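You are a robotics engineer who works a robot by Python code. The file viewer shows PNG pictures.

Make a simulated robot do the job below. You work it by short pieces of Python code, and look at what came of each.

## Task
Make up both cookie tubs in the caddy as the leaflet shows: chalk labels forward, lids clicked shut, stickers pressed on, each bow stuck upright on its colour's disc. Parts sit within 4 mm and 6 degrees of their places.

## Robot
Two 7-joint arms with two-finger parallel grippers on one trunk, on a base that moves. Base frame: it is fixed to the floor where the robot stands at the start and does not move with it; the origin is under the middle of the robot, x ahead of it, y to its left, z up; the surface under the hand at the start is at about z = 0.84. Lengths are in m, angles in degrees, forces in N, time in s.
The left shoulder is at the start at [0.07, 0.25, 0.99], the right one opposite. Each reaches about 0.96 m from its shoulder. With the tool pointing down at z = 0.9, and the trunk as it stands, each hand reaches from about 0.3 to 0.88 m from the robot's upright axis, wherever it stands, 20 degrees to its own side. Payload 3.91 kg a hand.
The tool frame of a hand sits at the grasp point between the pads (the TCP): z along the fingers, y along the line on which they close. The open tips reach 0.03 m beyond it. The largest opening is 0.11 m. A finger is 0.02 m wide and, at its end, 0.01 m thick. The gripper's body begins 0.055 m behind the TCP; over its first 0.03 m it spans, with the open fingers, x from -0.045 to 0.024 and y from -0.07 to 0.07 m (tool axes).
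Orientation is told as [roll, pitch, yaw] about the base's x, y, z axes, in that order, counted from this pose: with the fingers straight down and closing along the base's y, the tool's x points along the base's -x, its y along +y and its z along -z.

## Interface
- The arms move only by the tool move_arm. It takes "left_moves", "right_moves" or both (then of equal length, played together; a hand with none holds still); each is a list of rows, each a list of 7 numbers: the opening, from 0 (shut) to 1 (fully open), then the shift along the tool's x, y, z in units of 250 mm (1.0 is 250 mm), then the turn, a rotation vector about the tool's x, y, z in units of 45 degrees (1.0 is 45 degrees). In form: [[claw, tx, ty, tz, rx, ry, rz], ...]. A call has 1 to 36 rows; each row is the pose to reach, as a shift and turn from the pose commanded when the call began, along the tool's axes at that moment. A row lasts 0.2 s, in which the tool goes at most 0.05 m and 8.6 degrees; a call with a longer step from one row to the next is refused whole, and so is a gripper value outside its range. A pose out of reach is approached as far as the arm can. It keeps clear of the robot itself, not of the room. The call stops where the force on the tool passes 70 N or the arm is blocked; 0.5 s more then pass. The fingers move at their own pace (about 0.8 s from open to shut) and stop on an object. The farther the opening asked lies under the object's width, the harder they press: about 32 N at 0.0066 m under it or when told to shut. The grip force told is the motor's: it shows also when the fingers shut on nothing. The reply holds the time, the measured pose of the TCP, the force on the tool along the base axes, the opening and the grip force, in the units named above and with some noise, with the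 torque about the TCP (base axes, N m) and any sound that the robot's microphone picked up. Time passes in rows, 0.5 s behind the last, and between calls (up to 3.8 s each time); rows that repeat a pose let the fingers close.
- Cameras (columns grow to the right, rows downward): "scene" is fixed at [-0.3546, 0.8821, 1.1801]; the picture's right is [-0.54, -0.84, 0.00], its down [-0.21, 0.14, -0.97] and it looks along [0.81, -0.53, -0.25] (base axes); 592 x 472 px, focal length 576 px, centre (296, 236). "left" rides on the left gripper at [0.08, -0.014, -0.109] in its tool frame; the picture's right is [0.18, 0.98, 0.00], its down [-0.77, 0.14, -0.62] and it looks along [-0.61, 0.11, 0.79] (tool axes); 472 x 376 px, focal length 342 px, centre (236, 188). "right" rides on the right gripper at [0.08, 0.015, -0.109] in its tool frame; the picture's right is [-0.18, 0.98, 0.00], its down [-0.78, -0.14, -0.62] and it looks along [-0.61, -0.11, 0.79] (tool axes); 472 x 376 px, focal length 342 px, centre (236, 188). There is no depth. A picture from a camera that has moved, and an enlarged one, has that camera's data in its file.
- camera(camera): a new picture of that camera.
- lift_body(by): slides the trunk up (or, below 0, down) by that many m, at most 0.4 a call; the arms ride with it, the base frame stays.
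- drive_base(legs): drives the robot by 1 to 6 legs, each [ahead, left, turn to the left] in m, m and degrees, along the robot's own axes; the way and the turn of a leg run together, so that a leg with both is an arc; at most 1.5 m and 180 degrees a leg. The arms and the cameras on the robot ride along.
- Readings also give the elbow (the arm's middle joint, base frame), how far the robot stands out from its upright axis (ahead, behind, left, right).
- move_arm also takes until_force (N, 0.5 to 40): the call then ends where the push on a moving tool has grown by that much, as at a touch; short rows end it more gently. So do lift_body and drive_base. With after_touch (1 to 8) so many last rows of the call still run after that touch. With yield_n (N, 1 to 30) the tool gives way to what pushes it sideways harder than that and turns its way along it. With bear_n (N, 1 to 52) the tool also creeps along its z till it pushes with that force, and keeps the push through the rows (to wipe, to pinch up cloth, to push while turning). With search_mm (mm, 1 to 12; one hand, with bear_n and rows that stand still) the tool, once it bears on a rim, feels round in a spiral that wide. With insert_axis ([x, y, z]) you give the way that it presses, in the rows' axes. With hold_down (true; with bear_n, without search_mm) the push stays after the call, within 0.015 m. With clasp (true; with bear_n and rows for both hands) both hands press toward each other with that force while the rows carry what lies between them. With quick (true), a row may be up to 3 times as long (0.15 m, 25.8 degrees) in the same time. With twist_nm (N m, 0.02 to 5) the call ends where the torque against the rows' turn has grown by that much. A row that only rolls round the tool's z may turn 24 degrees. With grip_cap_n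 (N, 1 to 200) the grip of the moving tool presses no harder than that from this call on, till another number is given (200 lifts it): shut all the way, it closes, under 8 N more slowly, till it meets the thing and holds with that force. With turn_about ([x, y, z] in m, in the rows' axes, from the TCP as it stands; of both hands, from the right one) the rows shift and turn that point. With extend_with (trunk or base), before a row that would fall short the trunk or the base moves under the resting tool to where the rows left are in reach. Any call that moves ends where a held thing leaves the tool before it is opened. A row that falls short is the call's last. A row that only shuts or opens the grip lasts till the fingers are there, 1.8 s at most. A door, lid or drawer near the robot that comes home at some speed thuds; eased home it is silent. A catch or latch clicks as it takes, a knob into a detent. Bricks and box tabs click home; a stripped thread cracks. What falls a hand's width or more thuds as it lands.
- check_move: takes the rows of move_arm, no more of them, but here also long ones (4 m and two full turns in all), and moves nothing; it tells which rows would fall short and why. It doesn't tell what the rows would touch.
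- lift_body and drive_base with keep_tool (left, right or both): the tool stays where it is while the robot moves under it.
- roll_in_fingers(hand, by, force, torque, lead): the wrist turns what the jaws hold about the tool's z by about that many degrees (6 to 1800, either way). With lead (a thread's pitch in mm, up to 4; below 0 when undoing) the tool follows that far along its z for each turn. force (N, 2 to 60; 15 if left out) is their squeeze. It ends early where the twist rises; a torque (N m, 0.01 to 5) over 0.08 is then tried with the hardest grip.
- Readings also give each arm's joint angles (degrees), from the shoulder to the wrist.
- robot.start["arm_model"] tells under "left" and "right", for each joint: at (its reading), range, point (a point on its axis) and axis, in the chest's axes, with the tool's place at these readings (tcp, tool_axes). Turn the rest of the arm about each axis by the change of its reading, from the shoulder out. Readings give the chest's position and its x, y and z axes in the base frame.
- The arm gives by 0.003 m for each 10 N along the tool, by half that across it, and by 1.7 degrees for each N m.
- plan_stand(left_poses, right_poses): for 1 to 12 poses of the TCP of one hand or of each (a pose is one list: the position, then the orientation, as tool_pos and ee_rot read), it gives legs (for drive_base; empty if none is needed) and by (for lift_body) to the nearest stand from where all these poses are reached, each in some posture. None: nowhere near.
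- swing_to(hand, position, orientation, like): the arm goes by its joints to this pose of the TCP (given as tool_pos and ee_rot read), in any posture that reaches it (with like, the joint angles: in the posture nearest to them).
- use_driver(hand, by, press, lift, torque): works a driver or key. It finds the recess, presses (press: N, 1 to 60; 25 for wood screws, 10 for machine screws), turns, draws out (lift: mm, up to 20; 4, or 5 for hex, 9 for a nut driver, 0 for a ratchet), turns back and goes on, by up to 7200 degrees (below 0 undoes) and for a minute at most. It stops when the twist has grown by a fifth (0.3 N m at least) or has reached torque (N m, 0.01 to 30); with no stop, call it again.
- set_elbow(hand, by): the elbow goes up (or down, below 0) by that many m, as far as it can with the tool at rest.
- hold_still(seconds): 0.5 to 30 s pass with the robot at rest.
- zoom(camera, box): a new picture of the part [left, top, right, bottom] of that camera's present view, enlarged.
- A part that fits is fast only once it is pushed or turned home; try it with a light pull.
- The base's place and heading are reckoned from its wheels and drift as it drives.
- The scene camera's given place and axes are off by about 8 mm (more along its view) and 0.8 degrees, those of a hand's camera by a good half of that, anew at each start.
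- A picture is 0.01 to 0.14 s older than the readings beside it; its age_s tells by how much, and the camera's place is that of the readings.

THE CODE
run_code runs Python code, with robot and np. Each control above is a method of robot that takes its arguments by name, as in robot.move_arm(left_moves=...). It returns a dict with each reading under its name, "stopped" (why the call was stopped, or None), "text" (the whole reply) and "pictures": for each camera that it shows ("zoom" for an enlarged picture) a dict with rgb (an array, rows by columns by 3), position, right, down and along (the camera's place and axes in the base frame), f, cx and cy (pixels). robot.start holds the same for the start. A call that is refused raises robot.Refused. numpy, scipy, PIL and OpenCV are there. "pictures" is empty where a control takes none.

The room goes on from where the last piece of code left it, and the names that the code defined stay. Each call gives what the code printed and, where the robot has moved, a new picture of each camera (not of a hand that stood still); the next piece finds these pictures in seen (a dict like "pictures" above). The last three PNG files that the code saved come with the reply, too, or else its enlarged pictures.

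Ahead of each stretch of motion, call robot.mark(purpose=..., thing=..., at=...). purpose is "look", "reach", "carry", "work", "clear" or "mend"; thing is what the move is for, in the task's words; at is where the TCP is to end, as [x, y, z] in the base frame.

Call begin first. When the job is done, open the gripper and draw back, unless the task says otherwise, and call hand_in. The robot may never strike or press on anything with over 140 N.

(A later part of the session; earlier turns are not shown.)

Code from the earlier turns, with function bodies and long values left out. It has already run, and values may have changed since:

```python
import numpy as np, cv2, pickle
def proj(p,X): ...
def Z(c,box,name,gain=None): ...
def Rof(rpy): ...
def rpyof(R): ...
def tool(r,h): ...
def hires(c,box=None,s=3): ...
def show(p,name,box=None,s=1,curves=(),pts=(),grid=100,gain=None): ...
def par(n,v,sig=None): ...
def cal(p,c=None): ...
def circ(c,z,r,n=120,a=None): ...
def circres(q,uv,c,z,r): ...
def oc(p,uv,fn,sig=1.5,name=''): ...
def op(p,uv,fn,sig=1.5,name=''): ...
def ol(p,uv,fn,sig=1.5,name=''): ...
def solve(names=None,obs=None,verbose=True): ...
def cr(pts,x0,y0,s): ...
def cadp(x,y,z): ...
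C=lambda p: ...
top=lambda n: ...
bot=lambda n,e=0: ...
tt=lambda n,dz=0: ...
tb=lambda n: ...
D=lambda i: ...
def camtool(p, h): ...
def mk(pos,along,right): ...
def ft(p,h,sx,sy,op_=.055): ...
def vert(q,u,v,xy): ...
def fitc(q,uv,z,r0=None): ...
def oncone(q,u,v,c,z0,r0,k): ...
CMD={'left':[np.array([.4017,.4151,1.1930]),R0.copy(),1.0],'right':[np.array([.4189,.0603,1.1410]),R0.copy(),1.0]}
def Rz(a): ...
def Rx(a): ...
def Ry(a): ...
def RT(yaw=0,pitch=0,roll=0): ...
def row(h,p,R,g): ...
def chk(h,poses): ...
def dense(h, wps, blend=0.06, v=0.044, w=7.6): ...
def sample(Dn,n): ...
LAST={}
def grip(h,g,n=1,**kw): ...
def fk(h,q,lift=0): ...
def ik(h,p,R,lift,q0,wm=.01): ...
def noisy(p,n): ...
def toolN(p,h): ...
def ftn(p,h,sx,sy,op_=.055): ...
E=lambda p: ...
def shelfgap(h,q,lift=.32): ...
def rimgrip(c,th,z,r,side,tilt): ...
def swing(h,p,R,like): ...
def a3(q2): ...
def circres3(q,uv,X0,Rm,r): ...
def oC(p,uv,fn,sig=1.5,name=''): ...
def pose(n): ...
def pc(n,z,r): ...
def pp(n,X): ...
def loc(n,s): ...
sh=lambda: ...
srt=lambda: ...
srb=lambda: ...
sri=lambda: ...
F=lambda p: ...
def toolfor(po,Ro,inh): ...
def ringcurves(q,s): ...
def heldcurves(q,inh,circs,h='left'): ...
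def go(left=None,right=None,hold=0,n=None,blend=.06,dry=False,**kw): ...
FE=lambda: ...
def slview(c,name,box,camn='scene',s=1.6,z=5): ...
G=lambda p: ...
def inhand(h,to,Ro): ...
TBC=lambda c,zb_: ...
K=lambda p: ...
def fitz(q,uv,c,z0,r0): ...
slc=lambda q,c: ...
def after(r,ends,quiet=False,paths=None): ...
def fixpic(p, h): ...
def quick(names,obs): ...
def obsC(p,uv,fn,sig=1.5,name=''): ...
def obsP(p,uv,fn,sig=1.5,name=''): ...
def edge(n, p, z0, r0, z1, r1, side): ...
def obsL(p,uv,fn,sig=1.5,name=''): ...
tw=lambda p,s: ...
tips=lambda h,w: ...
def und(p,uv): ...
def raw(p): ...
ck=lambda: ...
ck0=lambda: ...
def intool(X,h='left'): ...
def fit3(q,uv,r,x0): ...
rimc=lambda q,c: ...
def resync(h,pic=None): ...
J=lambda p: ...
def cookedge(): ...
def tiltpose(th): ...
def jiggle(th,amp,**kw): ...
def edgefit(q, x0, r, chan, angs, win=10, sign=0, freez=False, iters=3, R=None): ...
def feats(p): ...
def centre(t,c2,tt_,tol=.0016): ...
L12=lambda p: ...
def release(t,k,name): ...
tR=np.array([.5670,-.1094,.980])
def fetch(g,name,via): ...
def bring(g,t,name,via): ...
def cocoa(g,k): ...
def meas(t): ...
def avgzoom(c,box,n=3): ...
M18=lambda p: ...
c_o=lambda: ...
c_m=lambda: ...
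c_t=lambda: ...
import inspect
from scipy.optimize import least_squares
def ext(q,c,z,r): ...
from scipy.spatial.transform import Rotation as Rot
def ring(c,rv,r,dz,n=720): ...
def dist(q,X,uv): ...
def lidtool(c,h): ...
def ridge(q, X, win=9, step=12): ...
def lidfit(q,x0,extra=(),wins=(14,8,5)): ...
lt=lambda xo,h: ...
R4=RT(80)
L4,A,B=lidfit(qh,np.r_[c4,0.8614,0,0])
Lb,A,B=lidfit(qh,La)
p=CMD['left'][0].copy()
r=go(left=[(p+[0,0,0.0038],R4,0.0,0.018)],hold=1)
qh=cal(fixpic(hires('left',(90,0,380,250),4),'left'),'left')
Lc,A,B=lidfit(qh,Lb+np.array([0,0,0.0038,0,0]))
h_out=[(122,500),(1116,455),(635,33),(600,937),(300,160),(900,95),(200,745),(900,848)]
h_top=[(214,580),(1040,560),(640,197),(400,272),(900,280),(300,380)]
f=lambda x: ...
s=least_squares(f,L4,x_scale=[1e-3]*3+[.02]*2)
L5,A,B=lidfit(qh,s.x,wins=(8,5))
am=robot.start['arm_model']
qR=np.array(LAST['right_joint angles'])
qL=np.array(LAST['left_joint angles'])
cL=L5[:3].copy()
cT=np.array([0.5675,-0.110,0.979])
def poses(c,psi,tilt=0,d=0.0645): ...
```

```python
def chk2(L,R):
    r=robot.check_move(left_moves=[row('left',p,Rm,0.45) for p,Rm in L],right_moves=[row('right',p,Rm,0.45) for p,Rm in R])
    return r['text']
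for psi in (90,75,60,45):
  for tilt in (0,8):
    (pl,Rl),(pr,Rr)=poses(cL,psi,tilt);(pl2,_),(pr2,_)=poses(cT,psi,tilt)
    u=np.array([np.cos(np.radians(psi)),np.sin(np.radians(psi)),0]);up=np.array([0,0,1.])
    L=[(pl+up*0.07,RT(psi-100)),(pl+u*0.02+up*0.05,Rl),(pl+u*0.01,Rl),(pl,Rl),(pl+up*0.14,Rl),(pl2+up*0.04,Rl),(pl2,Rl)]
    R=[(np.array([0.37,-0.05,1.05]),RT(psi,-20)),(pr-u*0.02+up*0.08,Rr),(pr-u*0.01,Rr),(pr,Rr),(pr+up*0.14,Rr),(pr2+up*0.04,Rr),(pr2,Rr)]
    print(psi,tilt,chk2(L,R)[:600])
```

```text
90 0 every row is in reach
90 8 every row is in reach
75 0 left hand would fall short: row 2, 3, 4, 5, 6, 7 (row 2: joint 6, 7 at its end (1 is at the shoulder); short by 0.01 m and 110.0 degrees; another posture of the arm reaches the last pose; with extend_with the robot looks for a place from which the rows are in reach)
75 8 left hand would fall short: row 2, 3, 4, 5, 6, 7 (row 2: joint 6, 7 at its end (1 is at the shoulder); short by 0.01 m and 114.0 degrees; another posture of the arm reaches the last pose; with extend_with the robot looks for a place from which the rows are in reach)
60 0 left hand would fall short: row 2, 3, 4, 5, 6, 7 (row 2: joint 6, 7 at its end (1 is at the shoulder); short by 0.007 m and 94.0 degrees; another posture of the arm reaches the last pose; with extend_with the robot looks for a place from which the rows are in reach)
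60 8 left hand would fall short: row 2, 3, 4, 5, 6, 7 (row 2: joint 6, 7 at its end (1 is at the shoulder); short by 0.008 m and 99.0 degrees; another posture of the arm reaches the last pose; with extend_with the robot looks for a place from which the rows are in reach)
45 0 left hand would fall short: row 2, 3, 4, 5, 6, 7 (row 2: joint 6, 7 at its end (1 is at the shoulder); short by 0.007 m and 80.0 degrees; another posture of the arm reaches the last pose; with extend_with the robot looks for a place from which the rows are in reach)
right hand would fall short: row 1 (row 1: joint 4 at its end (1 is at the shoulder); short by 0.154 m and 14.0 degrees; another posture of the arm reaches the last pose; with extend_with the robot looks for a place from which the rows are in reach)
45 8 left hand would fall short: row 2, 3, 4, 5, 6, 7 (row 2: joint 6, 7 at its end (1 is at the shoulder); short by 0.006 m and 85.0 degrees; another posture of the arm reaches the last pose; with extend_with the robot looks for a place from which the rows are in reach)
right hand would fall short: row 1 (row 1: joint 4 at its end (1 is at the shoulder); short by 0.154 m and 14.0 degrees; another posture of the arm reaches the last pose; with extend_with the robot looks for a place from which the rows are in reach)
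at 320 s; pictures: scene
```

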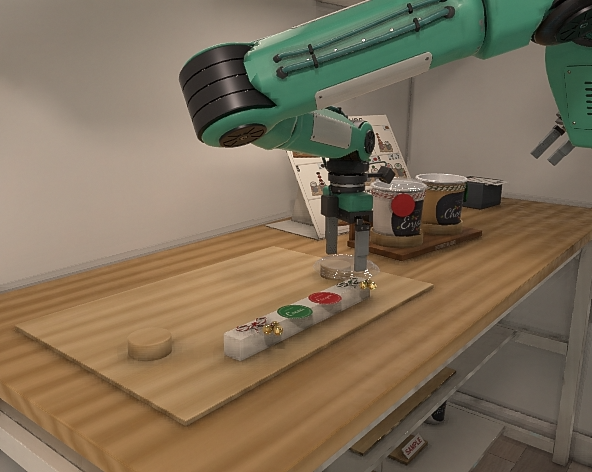

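```python
GO=0.365
def poses(c,d,tilt=5,h=0.0235,Rw=np.eye(3)):
    u=Rw@np.array([0,1.,0])
    RR=Rw@RT(90,-tilt);RL=Rw@RT(-90,-tilt)
    return (c+u*d-RL[:,2]*h,RL),(c-u*d-RR[:,2]*h,RR)
up=np.array([0,0,1.])
(pl,Rl),(pr,Rr)=poses(cL+up*0.022,0.080)
print(pl,pr)
WL=[(np.array([0.435,0.275,0.935]),RT(60),0.8,1.0),(np.array([0.43,0.335,0.94]),RT(-20),0.5,1.0),(pl+up*0.01,RT(-80,-4),GO,1.0),(pl,Rl,GO,0.6)]
WR=[(np.array([0.405,-0.10,1.045]),RT(75,-20),0.6,0.7),(np.array([0.41,0.13,1.035]),Rr,GO,0.7),(pr+up*0.05,Rr,GO,0.6),(pr,Rr,GO,0.4)]
go(left=WL,right=WR,blend=0.04,dry=True)
q=qR.copy()
def segd(a,b,c):
    t=np.clip((c-a)@(b-a)/((b-a)@(b-a)),0,1);return np.linalg.norm(a+t*(b-a)-c)
(pl0,_),(pr0,_)=poses(cL,0.066);(pl2,_),(pr2,_)=poses(cT,0.066)
for p,Rm in [(w[0],w[1]) for w in WR]+[(pr0,Rr),(pr0+up*0.16,Rr),(pr2+up*0.05,Rr),(pr2,Rr)]:
    q,e,m,el=ik('right',p,Rm,0.32,q);J_=fk('right',q,0.32)[2]
    print(np.round(p,3),np.round(q),round(m),'elbow',np.round(J_[3],2),'wrist',np.round(J_[5],2),'fore-tub',round(segd(J_[3],J_[5],np.array([0.541,0.046,0.99])),3),'shelf',shelfgap('right',q))
```

```text
[0.4292 0.3502 0.9065] [0.4292 0.1861 0.9065]
25 every row is in reach
[ 0.405 -0.1    1.045] [ 72.  47. -87. 134.  70. -71.  12.] 10 elbow [ 0.34 -0.53  1.22] wrist [ 0.39 -0.16  1.22] fore-tub 0.349 shelf 0.26103912529267514
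[0.41  0.13  1.035] [ 85.   2. -99. 104.  82. -78.  13.] 25 elbow [ 0.47 -0.25  1.28] wrist [0.41 0.11 1.22] fore-tub 0.271 shelf 0.1778840378113063
[0.429 0.186 0.957] [ 72.  -5. -97.  89.  72. -79.   6.] 18 elbow [ 0.45 -0.2   1.19] wrist [0.43 0.17 1.15] fore-tub 0.199 shelf 0.2192343676149746
[0.429 0.186 0.907] [ 65.  -5. -96.  86.  65. -79.   3.] 18 elbow [ 0.43 -0.2   1.14] wrist [0.43 0.17 1.1 ] fore-tub 0.164 shelf 0.2638671544585144
[0.429 0.2   0.885] [ 61.  -7. -95.  81.  62. -79.   1.] 16 elbow [ 0.42 -0.18  1.12] wrist [0.43 0.18 1.07] fore-tub 0.153 shelf 0.2823380120981783
[0.429 0.2   1.045] [ 85.  -7. -96.  91.  84. -79.   9.] 16 elbow [ 0.46 -0.18  1.27] wrist [0.43 0.18 1.23] fore-tub 0.276 shelf 0.14400265839321444
[ 0.568 -0.178  1.052] [ 85.  43. -94. 104.  87. -80. -29.] 35 elbow [ 0.38 -0.51  1.28] wrist [ 0.57 -0.19  1.24] fore-tub 0.349 shelf 0.1264910300519422
[ 0.568 -0.178  1.002] [ 78.  42. -92. 103.  82. -78. -29.] 37 elbow [ 0.37 -0.51  1.25] wrist [ 0.57 -0.19  1.19] fore-tub 0.315 shelf 0.1682751933632888
at 320 s; pictures: scene
```

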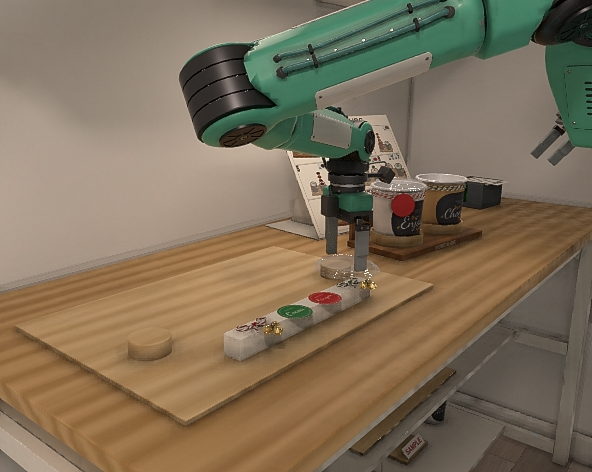

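```python
robot.mark(purpose='reach',thing='second lid',at=list(pl0))
r=go(left=WL,right=WR,blend=0.04)
qh=cal(fixpic(hires('left',(60,40,410,290),3),'left'),'left')
qr=cal(fixpic(hires('right',(60,40,410,290),3),'right'),'right')
cv=lambda q,L:[proj(q,ring(L[:3],L[3:5],0.0597,0,120)),proj(q,ring(L[:3],L[3:5],0.0471,0.0111,120))]
show(qh,'a.png',curves=cv(qh,L5));show(qr,'b.png',curves=cv(qr,L5))
Z('scene',(280,225,400,315),'c.png')
```

```text
left pos [0.4302 0.3486 0.9063] rot [0.0, -5.1, -89.9] err mm [ 1.  -1.6 -0.2] [-0.1 -0.   0.1] F [-0.2, 0.1, 0.3] T [0.01, -0.01, -0.03] open 0.0416 grip 0.0 q [63.8, 71.6, -93.9, 119.3, 70.9, -65.5, -39.0]
right pos [0.428  0.1837 0.9078] rot [0.1, -5.2, 90.1] err mm [-1.2 -2.4  1.3] [0.2 0.1 0.1] F [-0.2, 0.2, -0.5] T [0.01, 0.01, 0.02] open 0.04 grip 0.1 q [71.5, -4.7, -101.8, 88.0, 71.0, -74.6, 6.5]
clock: 326.5 | left joints allow a turn about the tool's z of: [130.0, -210.0] | right joints allow a turn about the tool's z of: [190.0, -180.0] | stopped: None
at 326 s; pictures: scene, right, left, a.png, b.png, c.png
```

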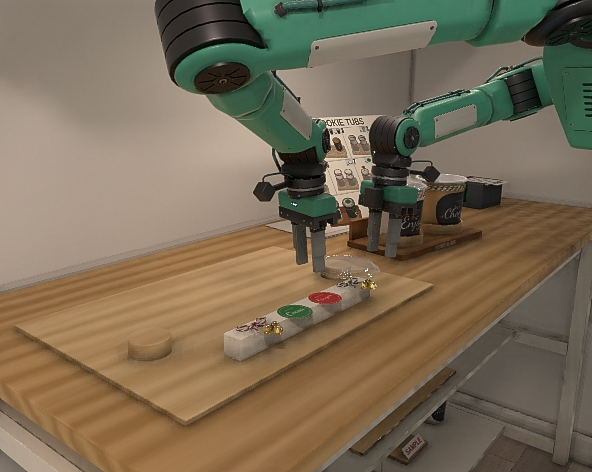

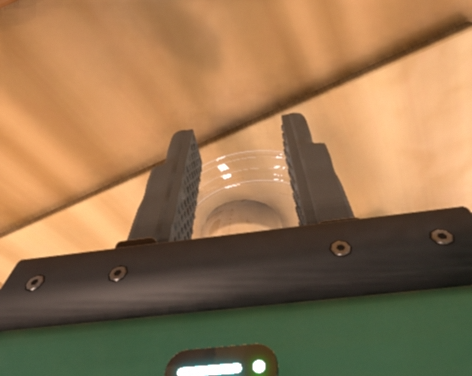

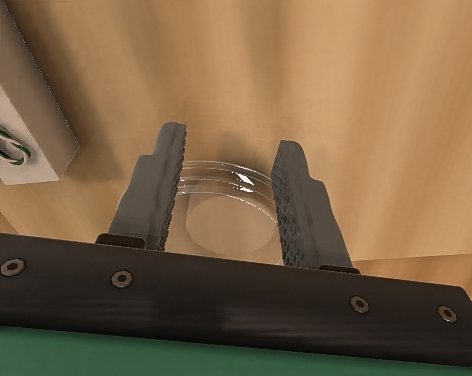

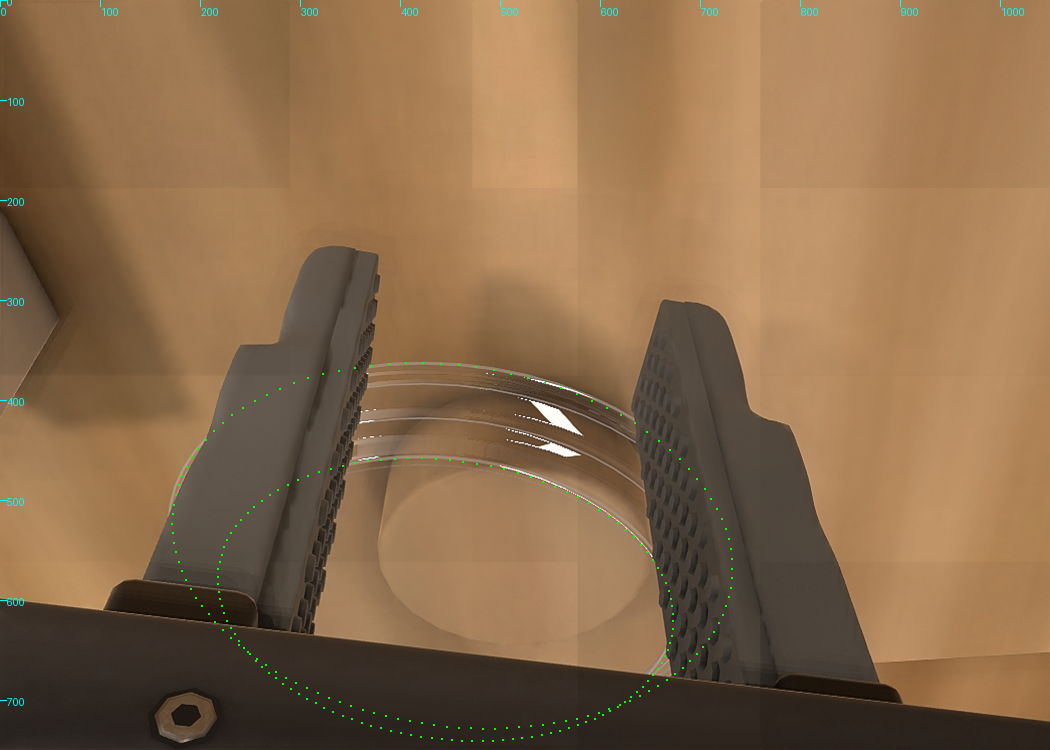

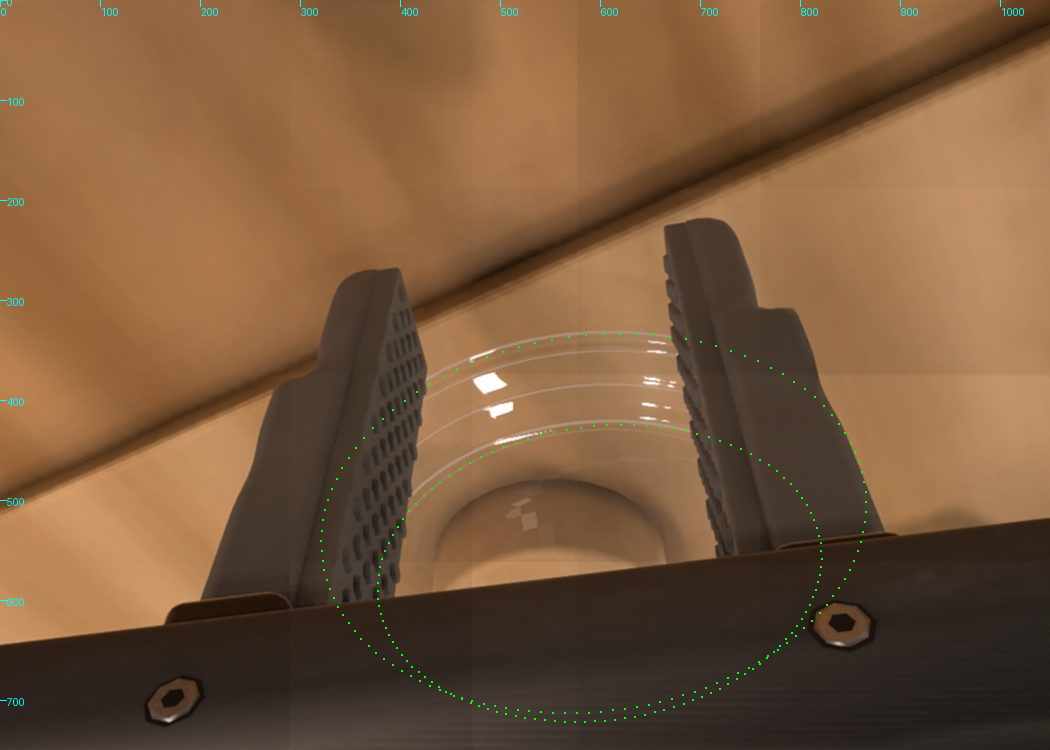

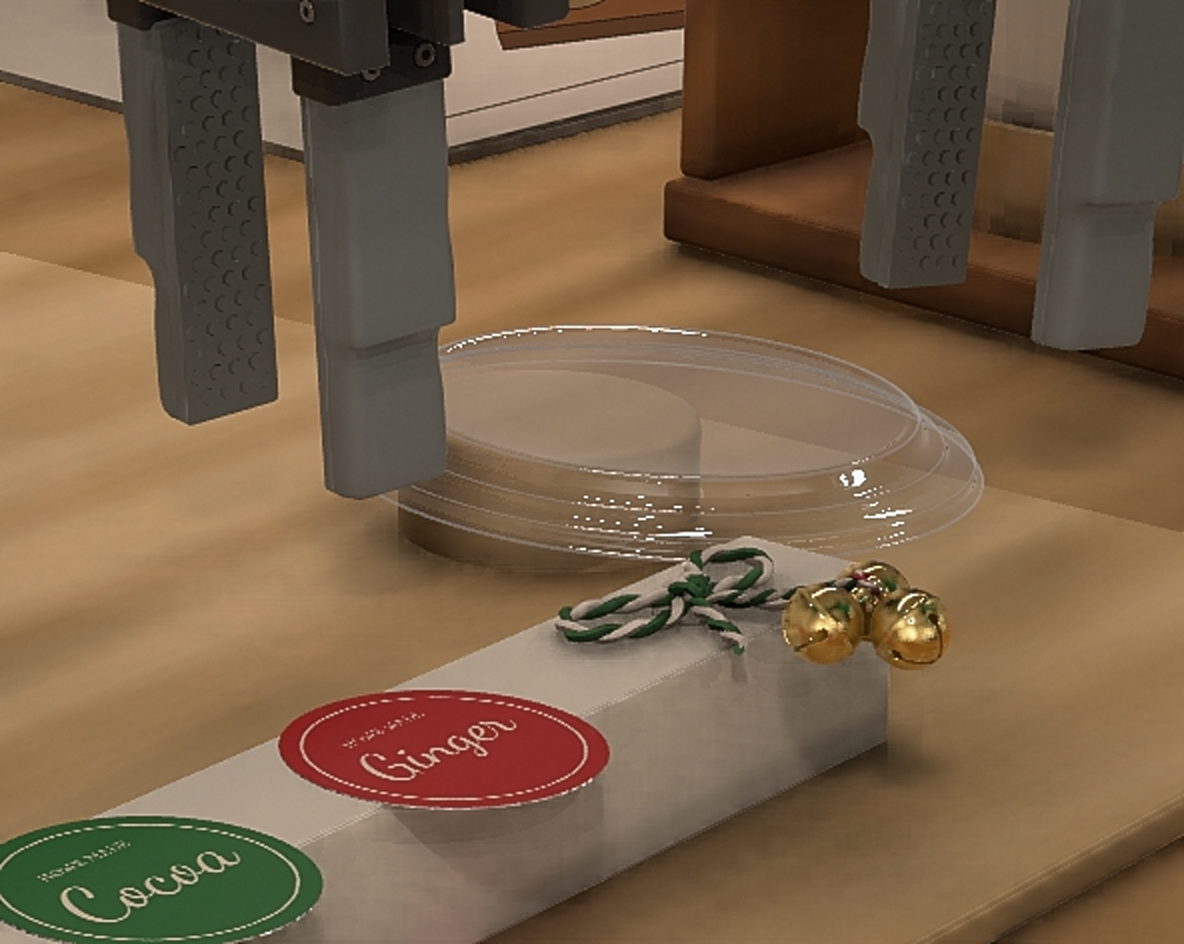

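```python
(pa,_),(pb,_)=poses(cL+up*0.003,0.072);(pc_,_),(pd,_)=poses(cL,0.0665)
r=go(left=[(pa,Rl,GO,0.2),(pc_,Rl,GO,0.08)],right=[(pb,Rr,GO,0.2),(pd,Rr,GO,0.08)],blend=0.003)
Z('scene',(290,230,400,312),'c.png')
def claspmove(deltas,F=7):
    ta=CMD['right'][1].T@((CMD['left'][0]+CMD['right'][0])/2+np.array([0,0,-0.0234])-CMD['right'][0])
    L=[row('left',CMD['left'][0]+d,CMD['left'][1],GO) for d in deltas];R=[row('right',CMD['right'][0]+d,CMD['right'][1],GO) for d in deltas]
    r=robot.move_arm(left_moves=L,right_moves=R,clasp=True,bear_n=F,turn_about=[float(v) for v in ta])
    print('\n'.join(l for l in r['text'].split('\n') if not any(k in l for k in ('chest','stands','trunk travel','elbow','allow','robot x'))))
    if not r['stopped']:
        for h in ('left','right'): CMD[h][0]=CMD[h][0]+deltas[-1]
    return r
robot.mark(purpose='carry',thing='second lid',at=[tR[0],tR[1]+0.066,1.003])
r=claspmove([up*z for z in (0,0,0,0,0,0.001,0.003,0.007,0.012,0.018,0.023,0.025,0.025)])
Z('scene',(290,230,400,312),'b.png')
```

```text
left pos [0.4281 0.3367 0.8844] rot [-0.2, -4.9, -89.7] err mm [-1.1 -0.  -0.1] [0.1 0.2 0.3] F [-0.5, 2.6, 0.7] T [0.03, 0.01, -0.03] open 0.0401 grip 0.9 q [61.8, 68.9, -94.7, 117.8, 68.2, -64.2, -36.8]
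right pos [0.4287 0.1973 0.8872] rot [0.1, -5.0, 90.0] err mm [-0.5 -2.3  2.7] [-0.   0.1  0. ] F [-0.2, -2.4, 0.0] T [-0.06, -0.01, -0.04] open 0.0401 grip 0.4 q [70.1, -7.1, -103.4, 83.7, 70.5, -72.6, 5.5]
clock: 327.9 | left joints allow a turn about the tool's z of: [140.0, -210.0] | right joints allow a turn about the tool's z of: [190.0, -180.0] | stopped: None
clock: 330.7
left_tool_pos: [0.4283, 0.337, 0.9112]
left_ee_rot: [-0.2, -4.5, -89.7]
left_force: [-1.4, 7.1, 0.0]
left_torque: [0.13, -0.01, 0.03]
left_opening: 0.0401
left_grasp_force: 1.1
left_joint angles: [63.5, 70.2, -93.2, 120.1, 70.0, -67.1, -36.7]
right_tool_pos: [0.4279, 0.1983, 0.9094]
right_ee_rot: [-0.1, -4.6, 89.8]
right_force: [0.3, -6.2, 0.0]
right_torque: [-0.17, -0.01, -0.07]
right_opening: 0.0401
right_grasp_force: 0.5
right_joint angles: [71.8, -7.0, -101.8, 85.5, 71.7, -74.9, 6.3]
at 331 s; pictures: scene, right, left, c.png, b.png
```

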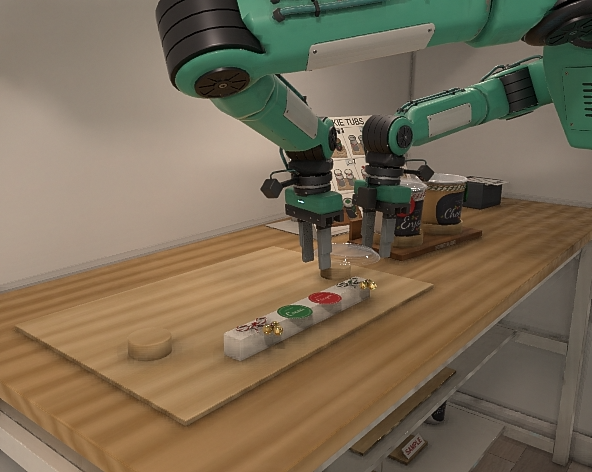

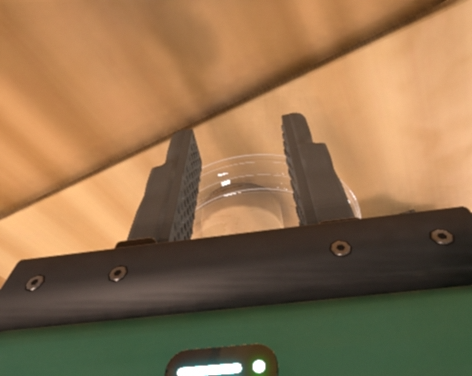

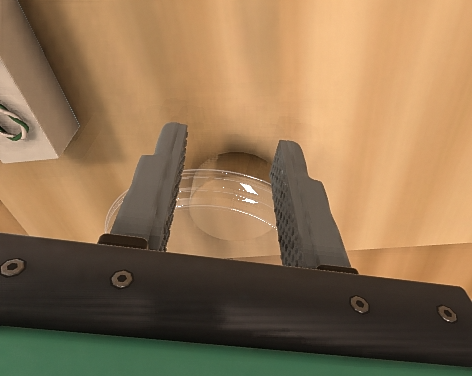

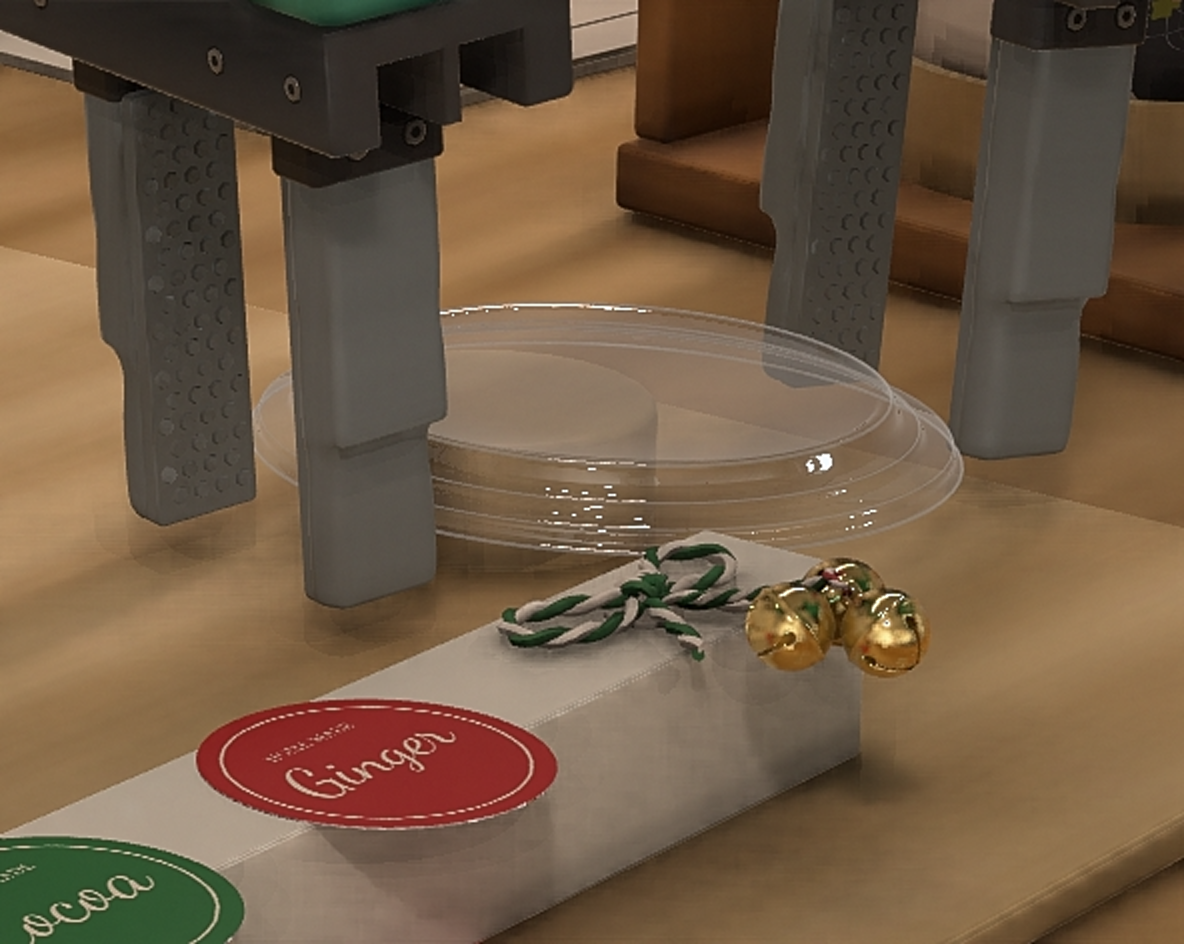

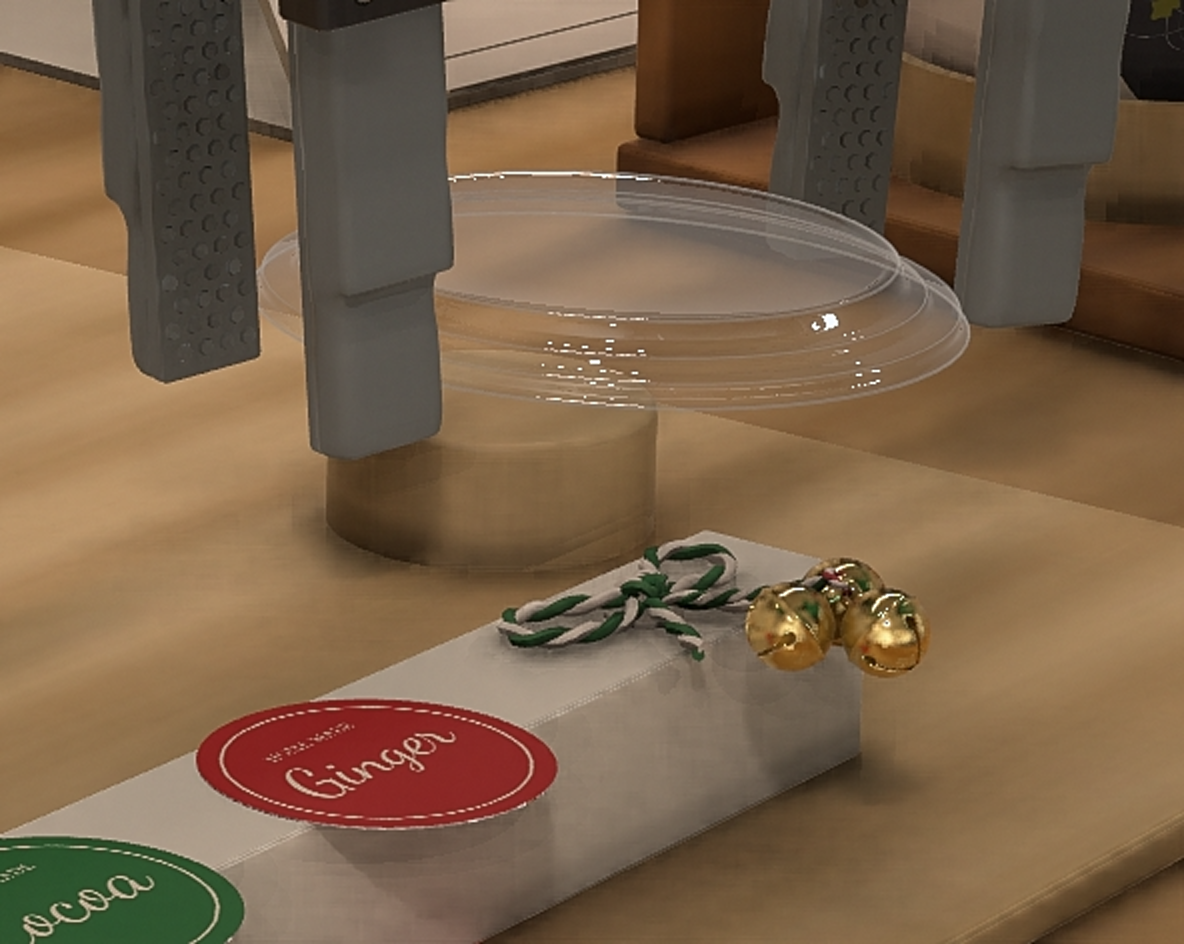

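```python
def lidfitN(qs_,x0,wins=(12,7,5),offs=None,sig=0.0015):
    # joint fit, each picture gets its own small position offset
    n=len(qs_);x=np.r_[np.array(x0[:5],float),np.zeros(3*n)]
    for w in wins:
        D=[]
        for i,q in enumerate(qs_):
            c=x[:3]+x[5+3*i:8+3*i]
            D.append((ridge(q,ring(c,x[3:5],0.0597,0.0003),w,6),ridge(q,ring(c,x[3:5],0.0471,0.0111),w,6)))
        def f(x):
            o=[]
            for i,q in enumerate(qs_):
                c=x[:3]+x[5+3*i:8+3*i]
                if len(D[i][0]): o+=list(dist(q,ring(c,x[3:5],0.0597,0.0003),D[i][0]))
                if len(D[i][1]): o+=list(dist(q,ring(c,x[3:5],0.0471,0.0111),D[i][1]))
            return np.r_[o,x[5:]/sig*2]
        s=least_squares(f,x,x_scale=[1e-3]*3+[.02]*2+[1e-3]*3*n,loss='cauchy',f_scale=1.5);x=s.x
    print('lid',x[:3],np.degrees(x[3:5]),'offs',np.round(x[5:]*1000,1),'med',np.median(abs(s.fun)))
    return x,D
qs=cal(hires('scene',(305,230,395,285),10),'scene')
qh=cal(fixpic(hires('left',(90,130,330,270),4),'left'),'left')
qr=cal(fixpic(hires('right',(150,120,390,260),4),'right'),'right')
x0=L5+np.array([0,0,0.025,0,0])
show(qs,'a.png',curves=cv(qs,x0));show(qh,'b.png',curves=cv(qh,x0));show(qr,'c.png',curves=cv(qr,x0))
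```

```text
at 331 s; pictures: a.png, b.png, c.png
```

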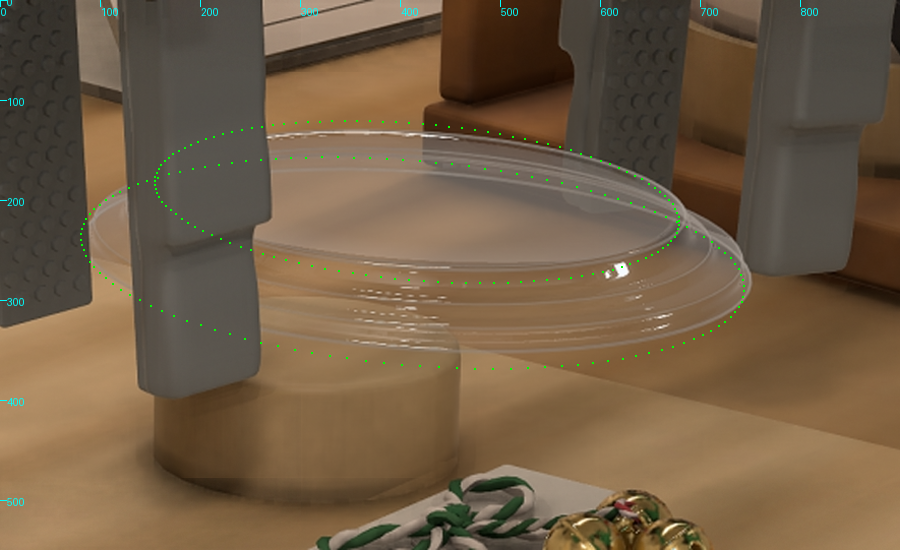

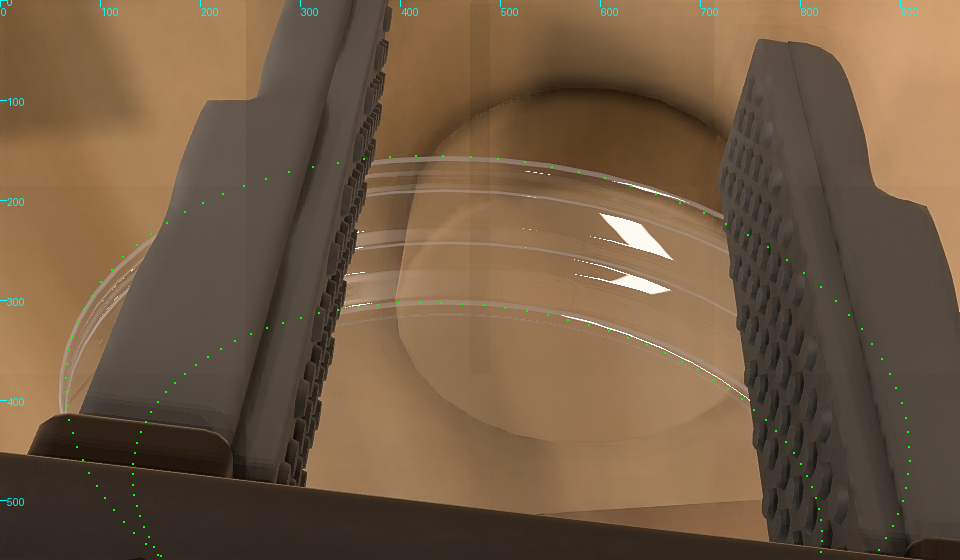

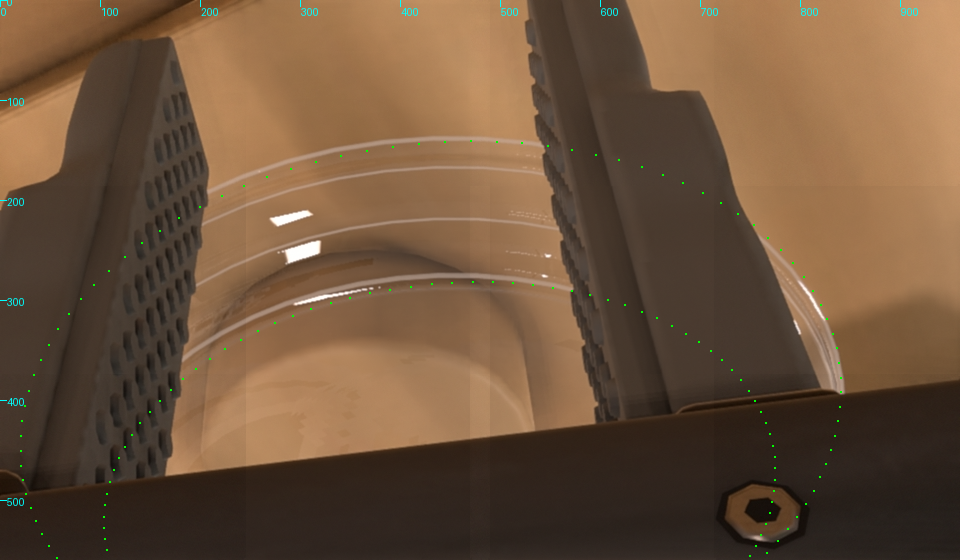

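```python
obs=[(qs,[(89,228),(751,280),(500,351),(400,347),(650,337),(720,311),(110,265)],[(680,218),(370,133),(450,269),(300,251),(600,260),(550,152),(280,137)]),
(qh,[(63,400),(100,285),(380,161),(450,158),(600,177),(720,217)],[(350,307),(440,300),(600,322),(740,392)]),
(qr,[(210,192),(300,157),(450,139),(540,145),(800,283),(842,390)],[(190,358),(300,300),(460,275),(570,287)])]
def manfit(obs,x0,sig=0.0012):
    n=len(obs)
    def f(x):
        o=[]
        for i,(q,a,b) in enumerate(obs):
            c=x[:3]+x[5+3*i:8+3*i]
            if len(a):o+=list(dist(q,ring(c,x[3:5],0.0597,0.0003),a))
            if len(b):o+=list(dist(q,ring(c,x[3:5],0.0471,0.0111),b))
        return np.r_[o,x[5:]/sig*1.5]
    s=least_squares(f,np.r_[x0[:5],np.zeros(3*n)],x_scale=[1e-3]*3+[.02]*2+[1e-3]*3*n);x=s.x
    print('lid',x[:3],np.degrees(x[3:5]),'offs',np.round(x[5:]*1000,1),np.round(s.fun,1));return x
L6=manfit(obs,x0)
print((CMD['left'][0]+CMD['right'][0])/2)
show(qs,'a.png',curves=cv(qs,np.r_[L6[:3]+L6[5:8],L6[3:5]]))
```

```text
lid [0.4296 0.2672 0.8841] [ 2.4735 -0.2566] offs [ 1.4 -1.4  1.5 -1.2 -0.7 -1.6 -0.1  2.1  0.1] [ 0.4 -2.2 -1.4 -1.6  0.5  4.2  4.9  3.   1.1 -1.2 -0.3  0.5  0.7  1.9  0.9  0.2  0.  -0.2  0.5 -1.2 -0.7 -0.5 -0.   2.4 -0.  -1.6  0.9  0.7  1.4
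 -0.4  1.6  0.2 -0.3 -1.6  1.7 -1.7  1.8 -1.5 -0.9 -2.  -0.2  2.6  0.2]
[0.4291 0.2678 0.9099]
at 331 s; pictures: a.png
```

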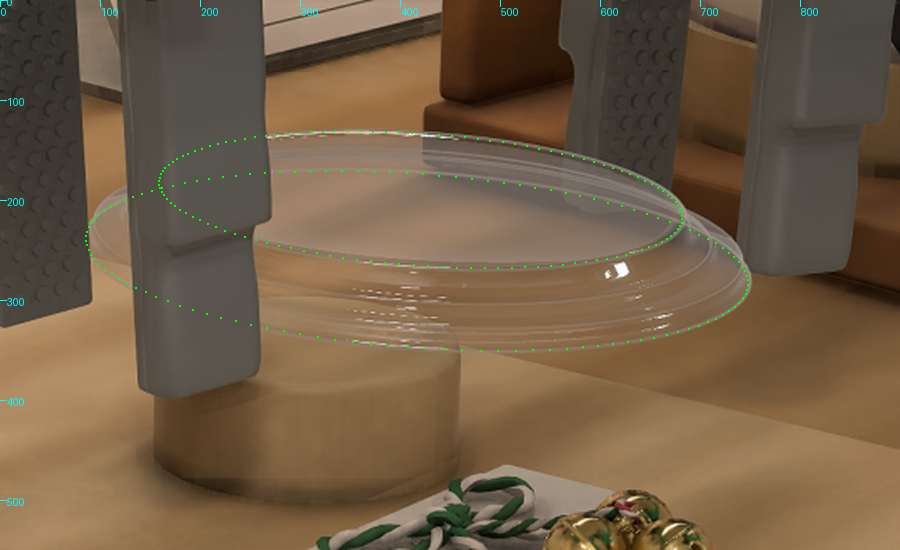

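```python
MID=np.array([0.4298,0.2672,0.8850])
def claspgo(deltas,rvs=None,F=7,dry=False):
    global MID
    rvs=rvs if rvs is not None else [np.zeros(3)]*len(deltas)
    ta=CMD['right'][1].T@(MID-CMD['right'][0])
    ends={}
    for h in ('left','right'):
        ends[h]=[(MID+d+Rot.from_rotvec(v,degrees=True).apply(CMD[h][0]-MID),Rot.from_rotvec(v,degrees=True).as_matrix()@CMD[h][1]) for d,v in zip(deltas,rvs)]
    t=chk2(ends['left'],ends['right'])
    if dry or 'every row is in reach' not in t: print(t);return
    rows={h:[[GO]+[float(a) for a in CMD[h][1].T@d/0.25]+[float(a) for a in CMD[h][1].T@v/45] for d,v in zip(deltas,rvs)] for h in ends}
    r=robot.move_arm(left_moves=rows['left'],right_moves=rows['right'],clasp=True,bear_n=F,turn_about=[float(v) for v in ta])
    print('\n'.join(l for l in r['text'].split('\n') if not any(k in l for k in ('chest','stands','trunk travel','elbow','allow','robot x'))))
    if not r['stopped']:
        for h in ends: CMD[h][0],CMD[h][1]=ends[h][-1]
        MID=MID+deltas[-1]
    print('cmd',CMD['left'][0],CMD['right'][0])
    return r
from scipy.interpolate import splprep,splev
W=np.array([MID,[0.431,0.264,0.94],[0.442,0.235,1.005],[0.47,0.16,1.03],[0.52,0.02,1.032],[0.558,-0.085,1.024],[0.5665,-0.108,1.008],[0.567,-0.1095,0.996]])
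tck,_=splprep(W.T,s=0,k=3);C=np.array(splev(np.linspace(0,1,600),tck)).T
S=np.r_[0,np.cumsum(np.linalg.norm(np.diff(C,axis=0),axis=1))]
n=35;v=np.minimum(np.minimum(np.arange(1,n+1)/5,(n-np.arange(n))/7),1);s=np.cumsum(v)/v.sum()
pts_=np.array([np.interp(s*S[-1],S,C[:,k]) for k in range(3)]).T
print(S[-1],np.round(pts_[::3],3))
dl=[p-MID for p in pts_];rv=[np.array([-2.4,0.2,0])*min(1,x*1.3) for x in s]
robot.mark(purpose='carry',thing='second lid',at=[0.567,-0.043,1.003])
r=claspgo(dl+[dl[-1]],rv+[rv[-1]])
Z('scene',(395,145,495,220),'a.png')
```

```text
0.5175485716685787 [[ 0.43   0.267  0.888]
 [ 0.43   0.267  0.919]
 [ 0.434  0.256  0.97 ]
 [ 0.445  0.228  1.011]
 [ 0.462  0.182  1.027]
 [ 0.479  0.134  1.032]
 [ 0.497  0.085  1.032]
 [ 0.514  0.037  1.032]
 [ 0.531 -0.012  1.033]
 [ 0.549 -0.061  1.03 ]
 [ 0.564 -0.1    1.017]
 [ 0.567 -0.11   0.998]]
clock: 338.2
left_tool_pos: [0.5676, -0.0716, 1.0204]
left_ee_rot: [-0.3, -7.9, -89.5]
left_force: [-0.9, 5.8, -0.2]
left_torque: [-0.39, -0.03, -0.08]
left_opening: 0.0403
left_grasp_force: 0.1
left_joint angles: [74.6, 11.3, -83.5, 88.1, 76.7, -85.1, -14.1]
right_tool_pos: [0.568, -0.1479, 1.0225]
right_ee_rot: [0.6, -3.4, 90.0]
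right_force: [1.1, -6.7, -0.4]
right_torque: [0.43, 0.03, -0.01]
right_opening: 0.0398
right_grasp_force: 0.0
right_joint angles: [78.6, 38.7, -88.0, 103.3, 81.8, -84.2, -25.4]
heard: thud
cmd [ 0.5665 -0.039   1.0176] [ 0.5663 -0.1768  1.024 ]
at 338 s; pictures: scene, right, left, a.png
```

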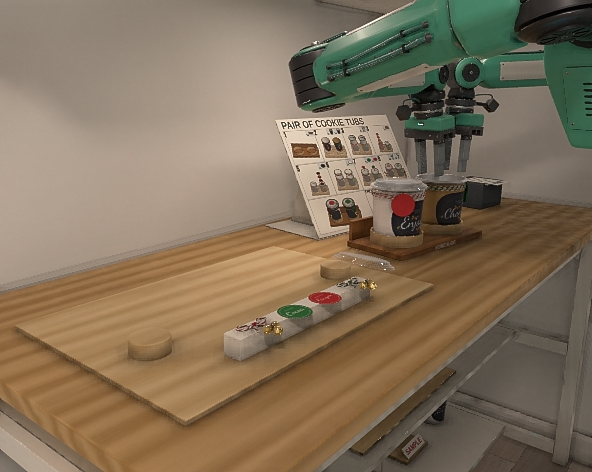

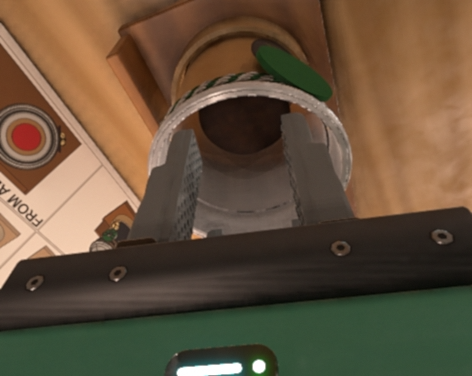

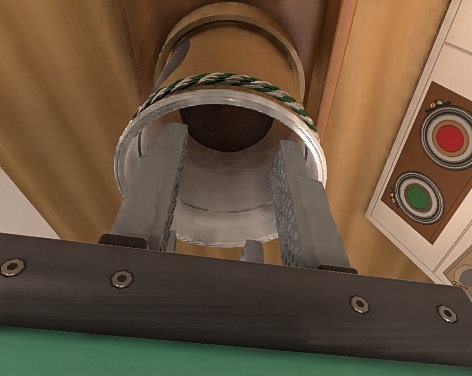

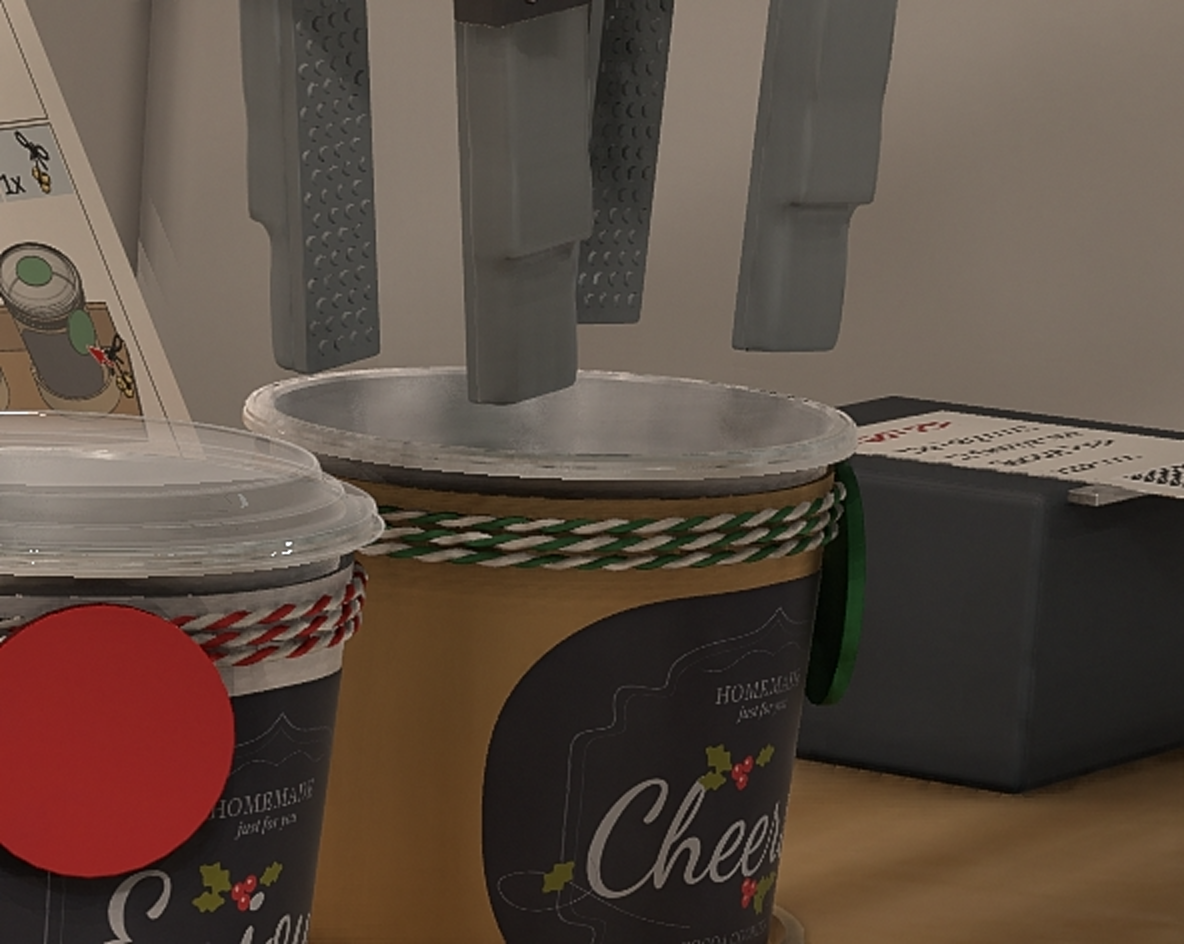

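```python
CMD['left'][0]=np.array([0.5668,-0.0722,1.0195]);CMD['right'][0]=np.array([0.5670,-0.1465,1.0225])
robot.mark(purpose='mend',thing='second lid',at=[0.56,-0.045,1.04])
r=go(left=[(CMD['left'][0]+[-0.002,0.025,0.02],CMD['left'][1],GO,0.4)],right=[(CMD['right'][0]+[-0.002,-0.025,0.02],CMD['right'][1],GO,0.4)])
qs=cal(hires('scene',(310,235,420,295),10),'scene')
show(qs,'a.png')
Z('scene',(335,150,495,265),'b.png')
```

```text
left pos [ 0.5659 -0.0445  1.0405] rot [-0.3, -7.2, -89.6] err mm [1.1 2.7 1. ] [0.2 0.1 0.4] F [-0.5, -0.3, 0.6] T [-0.02, -0.02, 0.05] open 0.0403 grip 0.0 q [75.8, 14.8, -82.3, 91.9, 78.2, -87.3, -13.9]
right pos [ 0.5654 -0.1687  1.0456] rot [0.5, -2.8, 90.0] err mm [0.4 2.8 3.1] [0.2 0.3 0. ] F [-0.9, -0.4, -0.1] T [-0.01, 0.01, -0.02] open 0.0398 grip 0.0 q [80.2, 41.5, -86.9, 105.2, 83.4, -86.4, -26.6]
clock: 340.2 | left joints allow a turn about the tool's z of: [150.0, -200.0] | right joints allow a turn about the tool's z of: [200.0, -140.0] | stopped: None
at 340 s; pictures: scene, right, left, a.png, b.png
```

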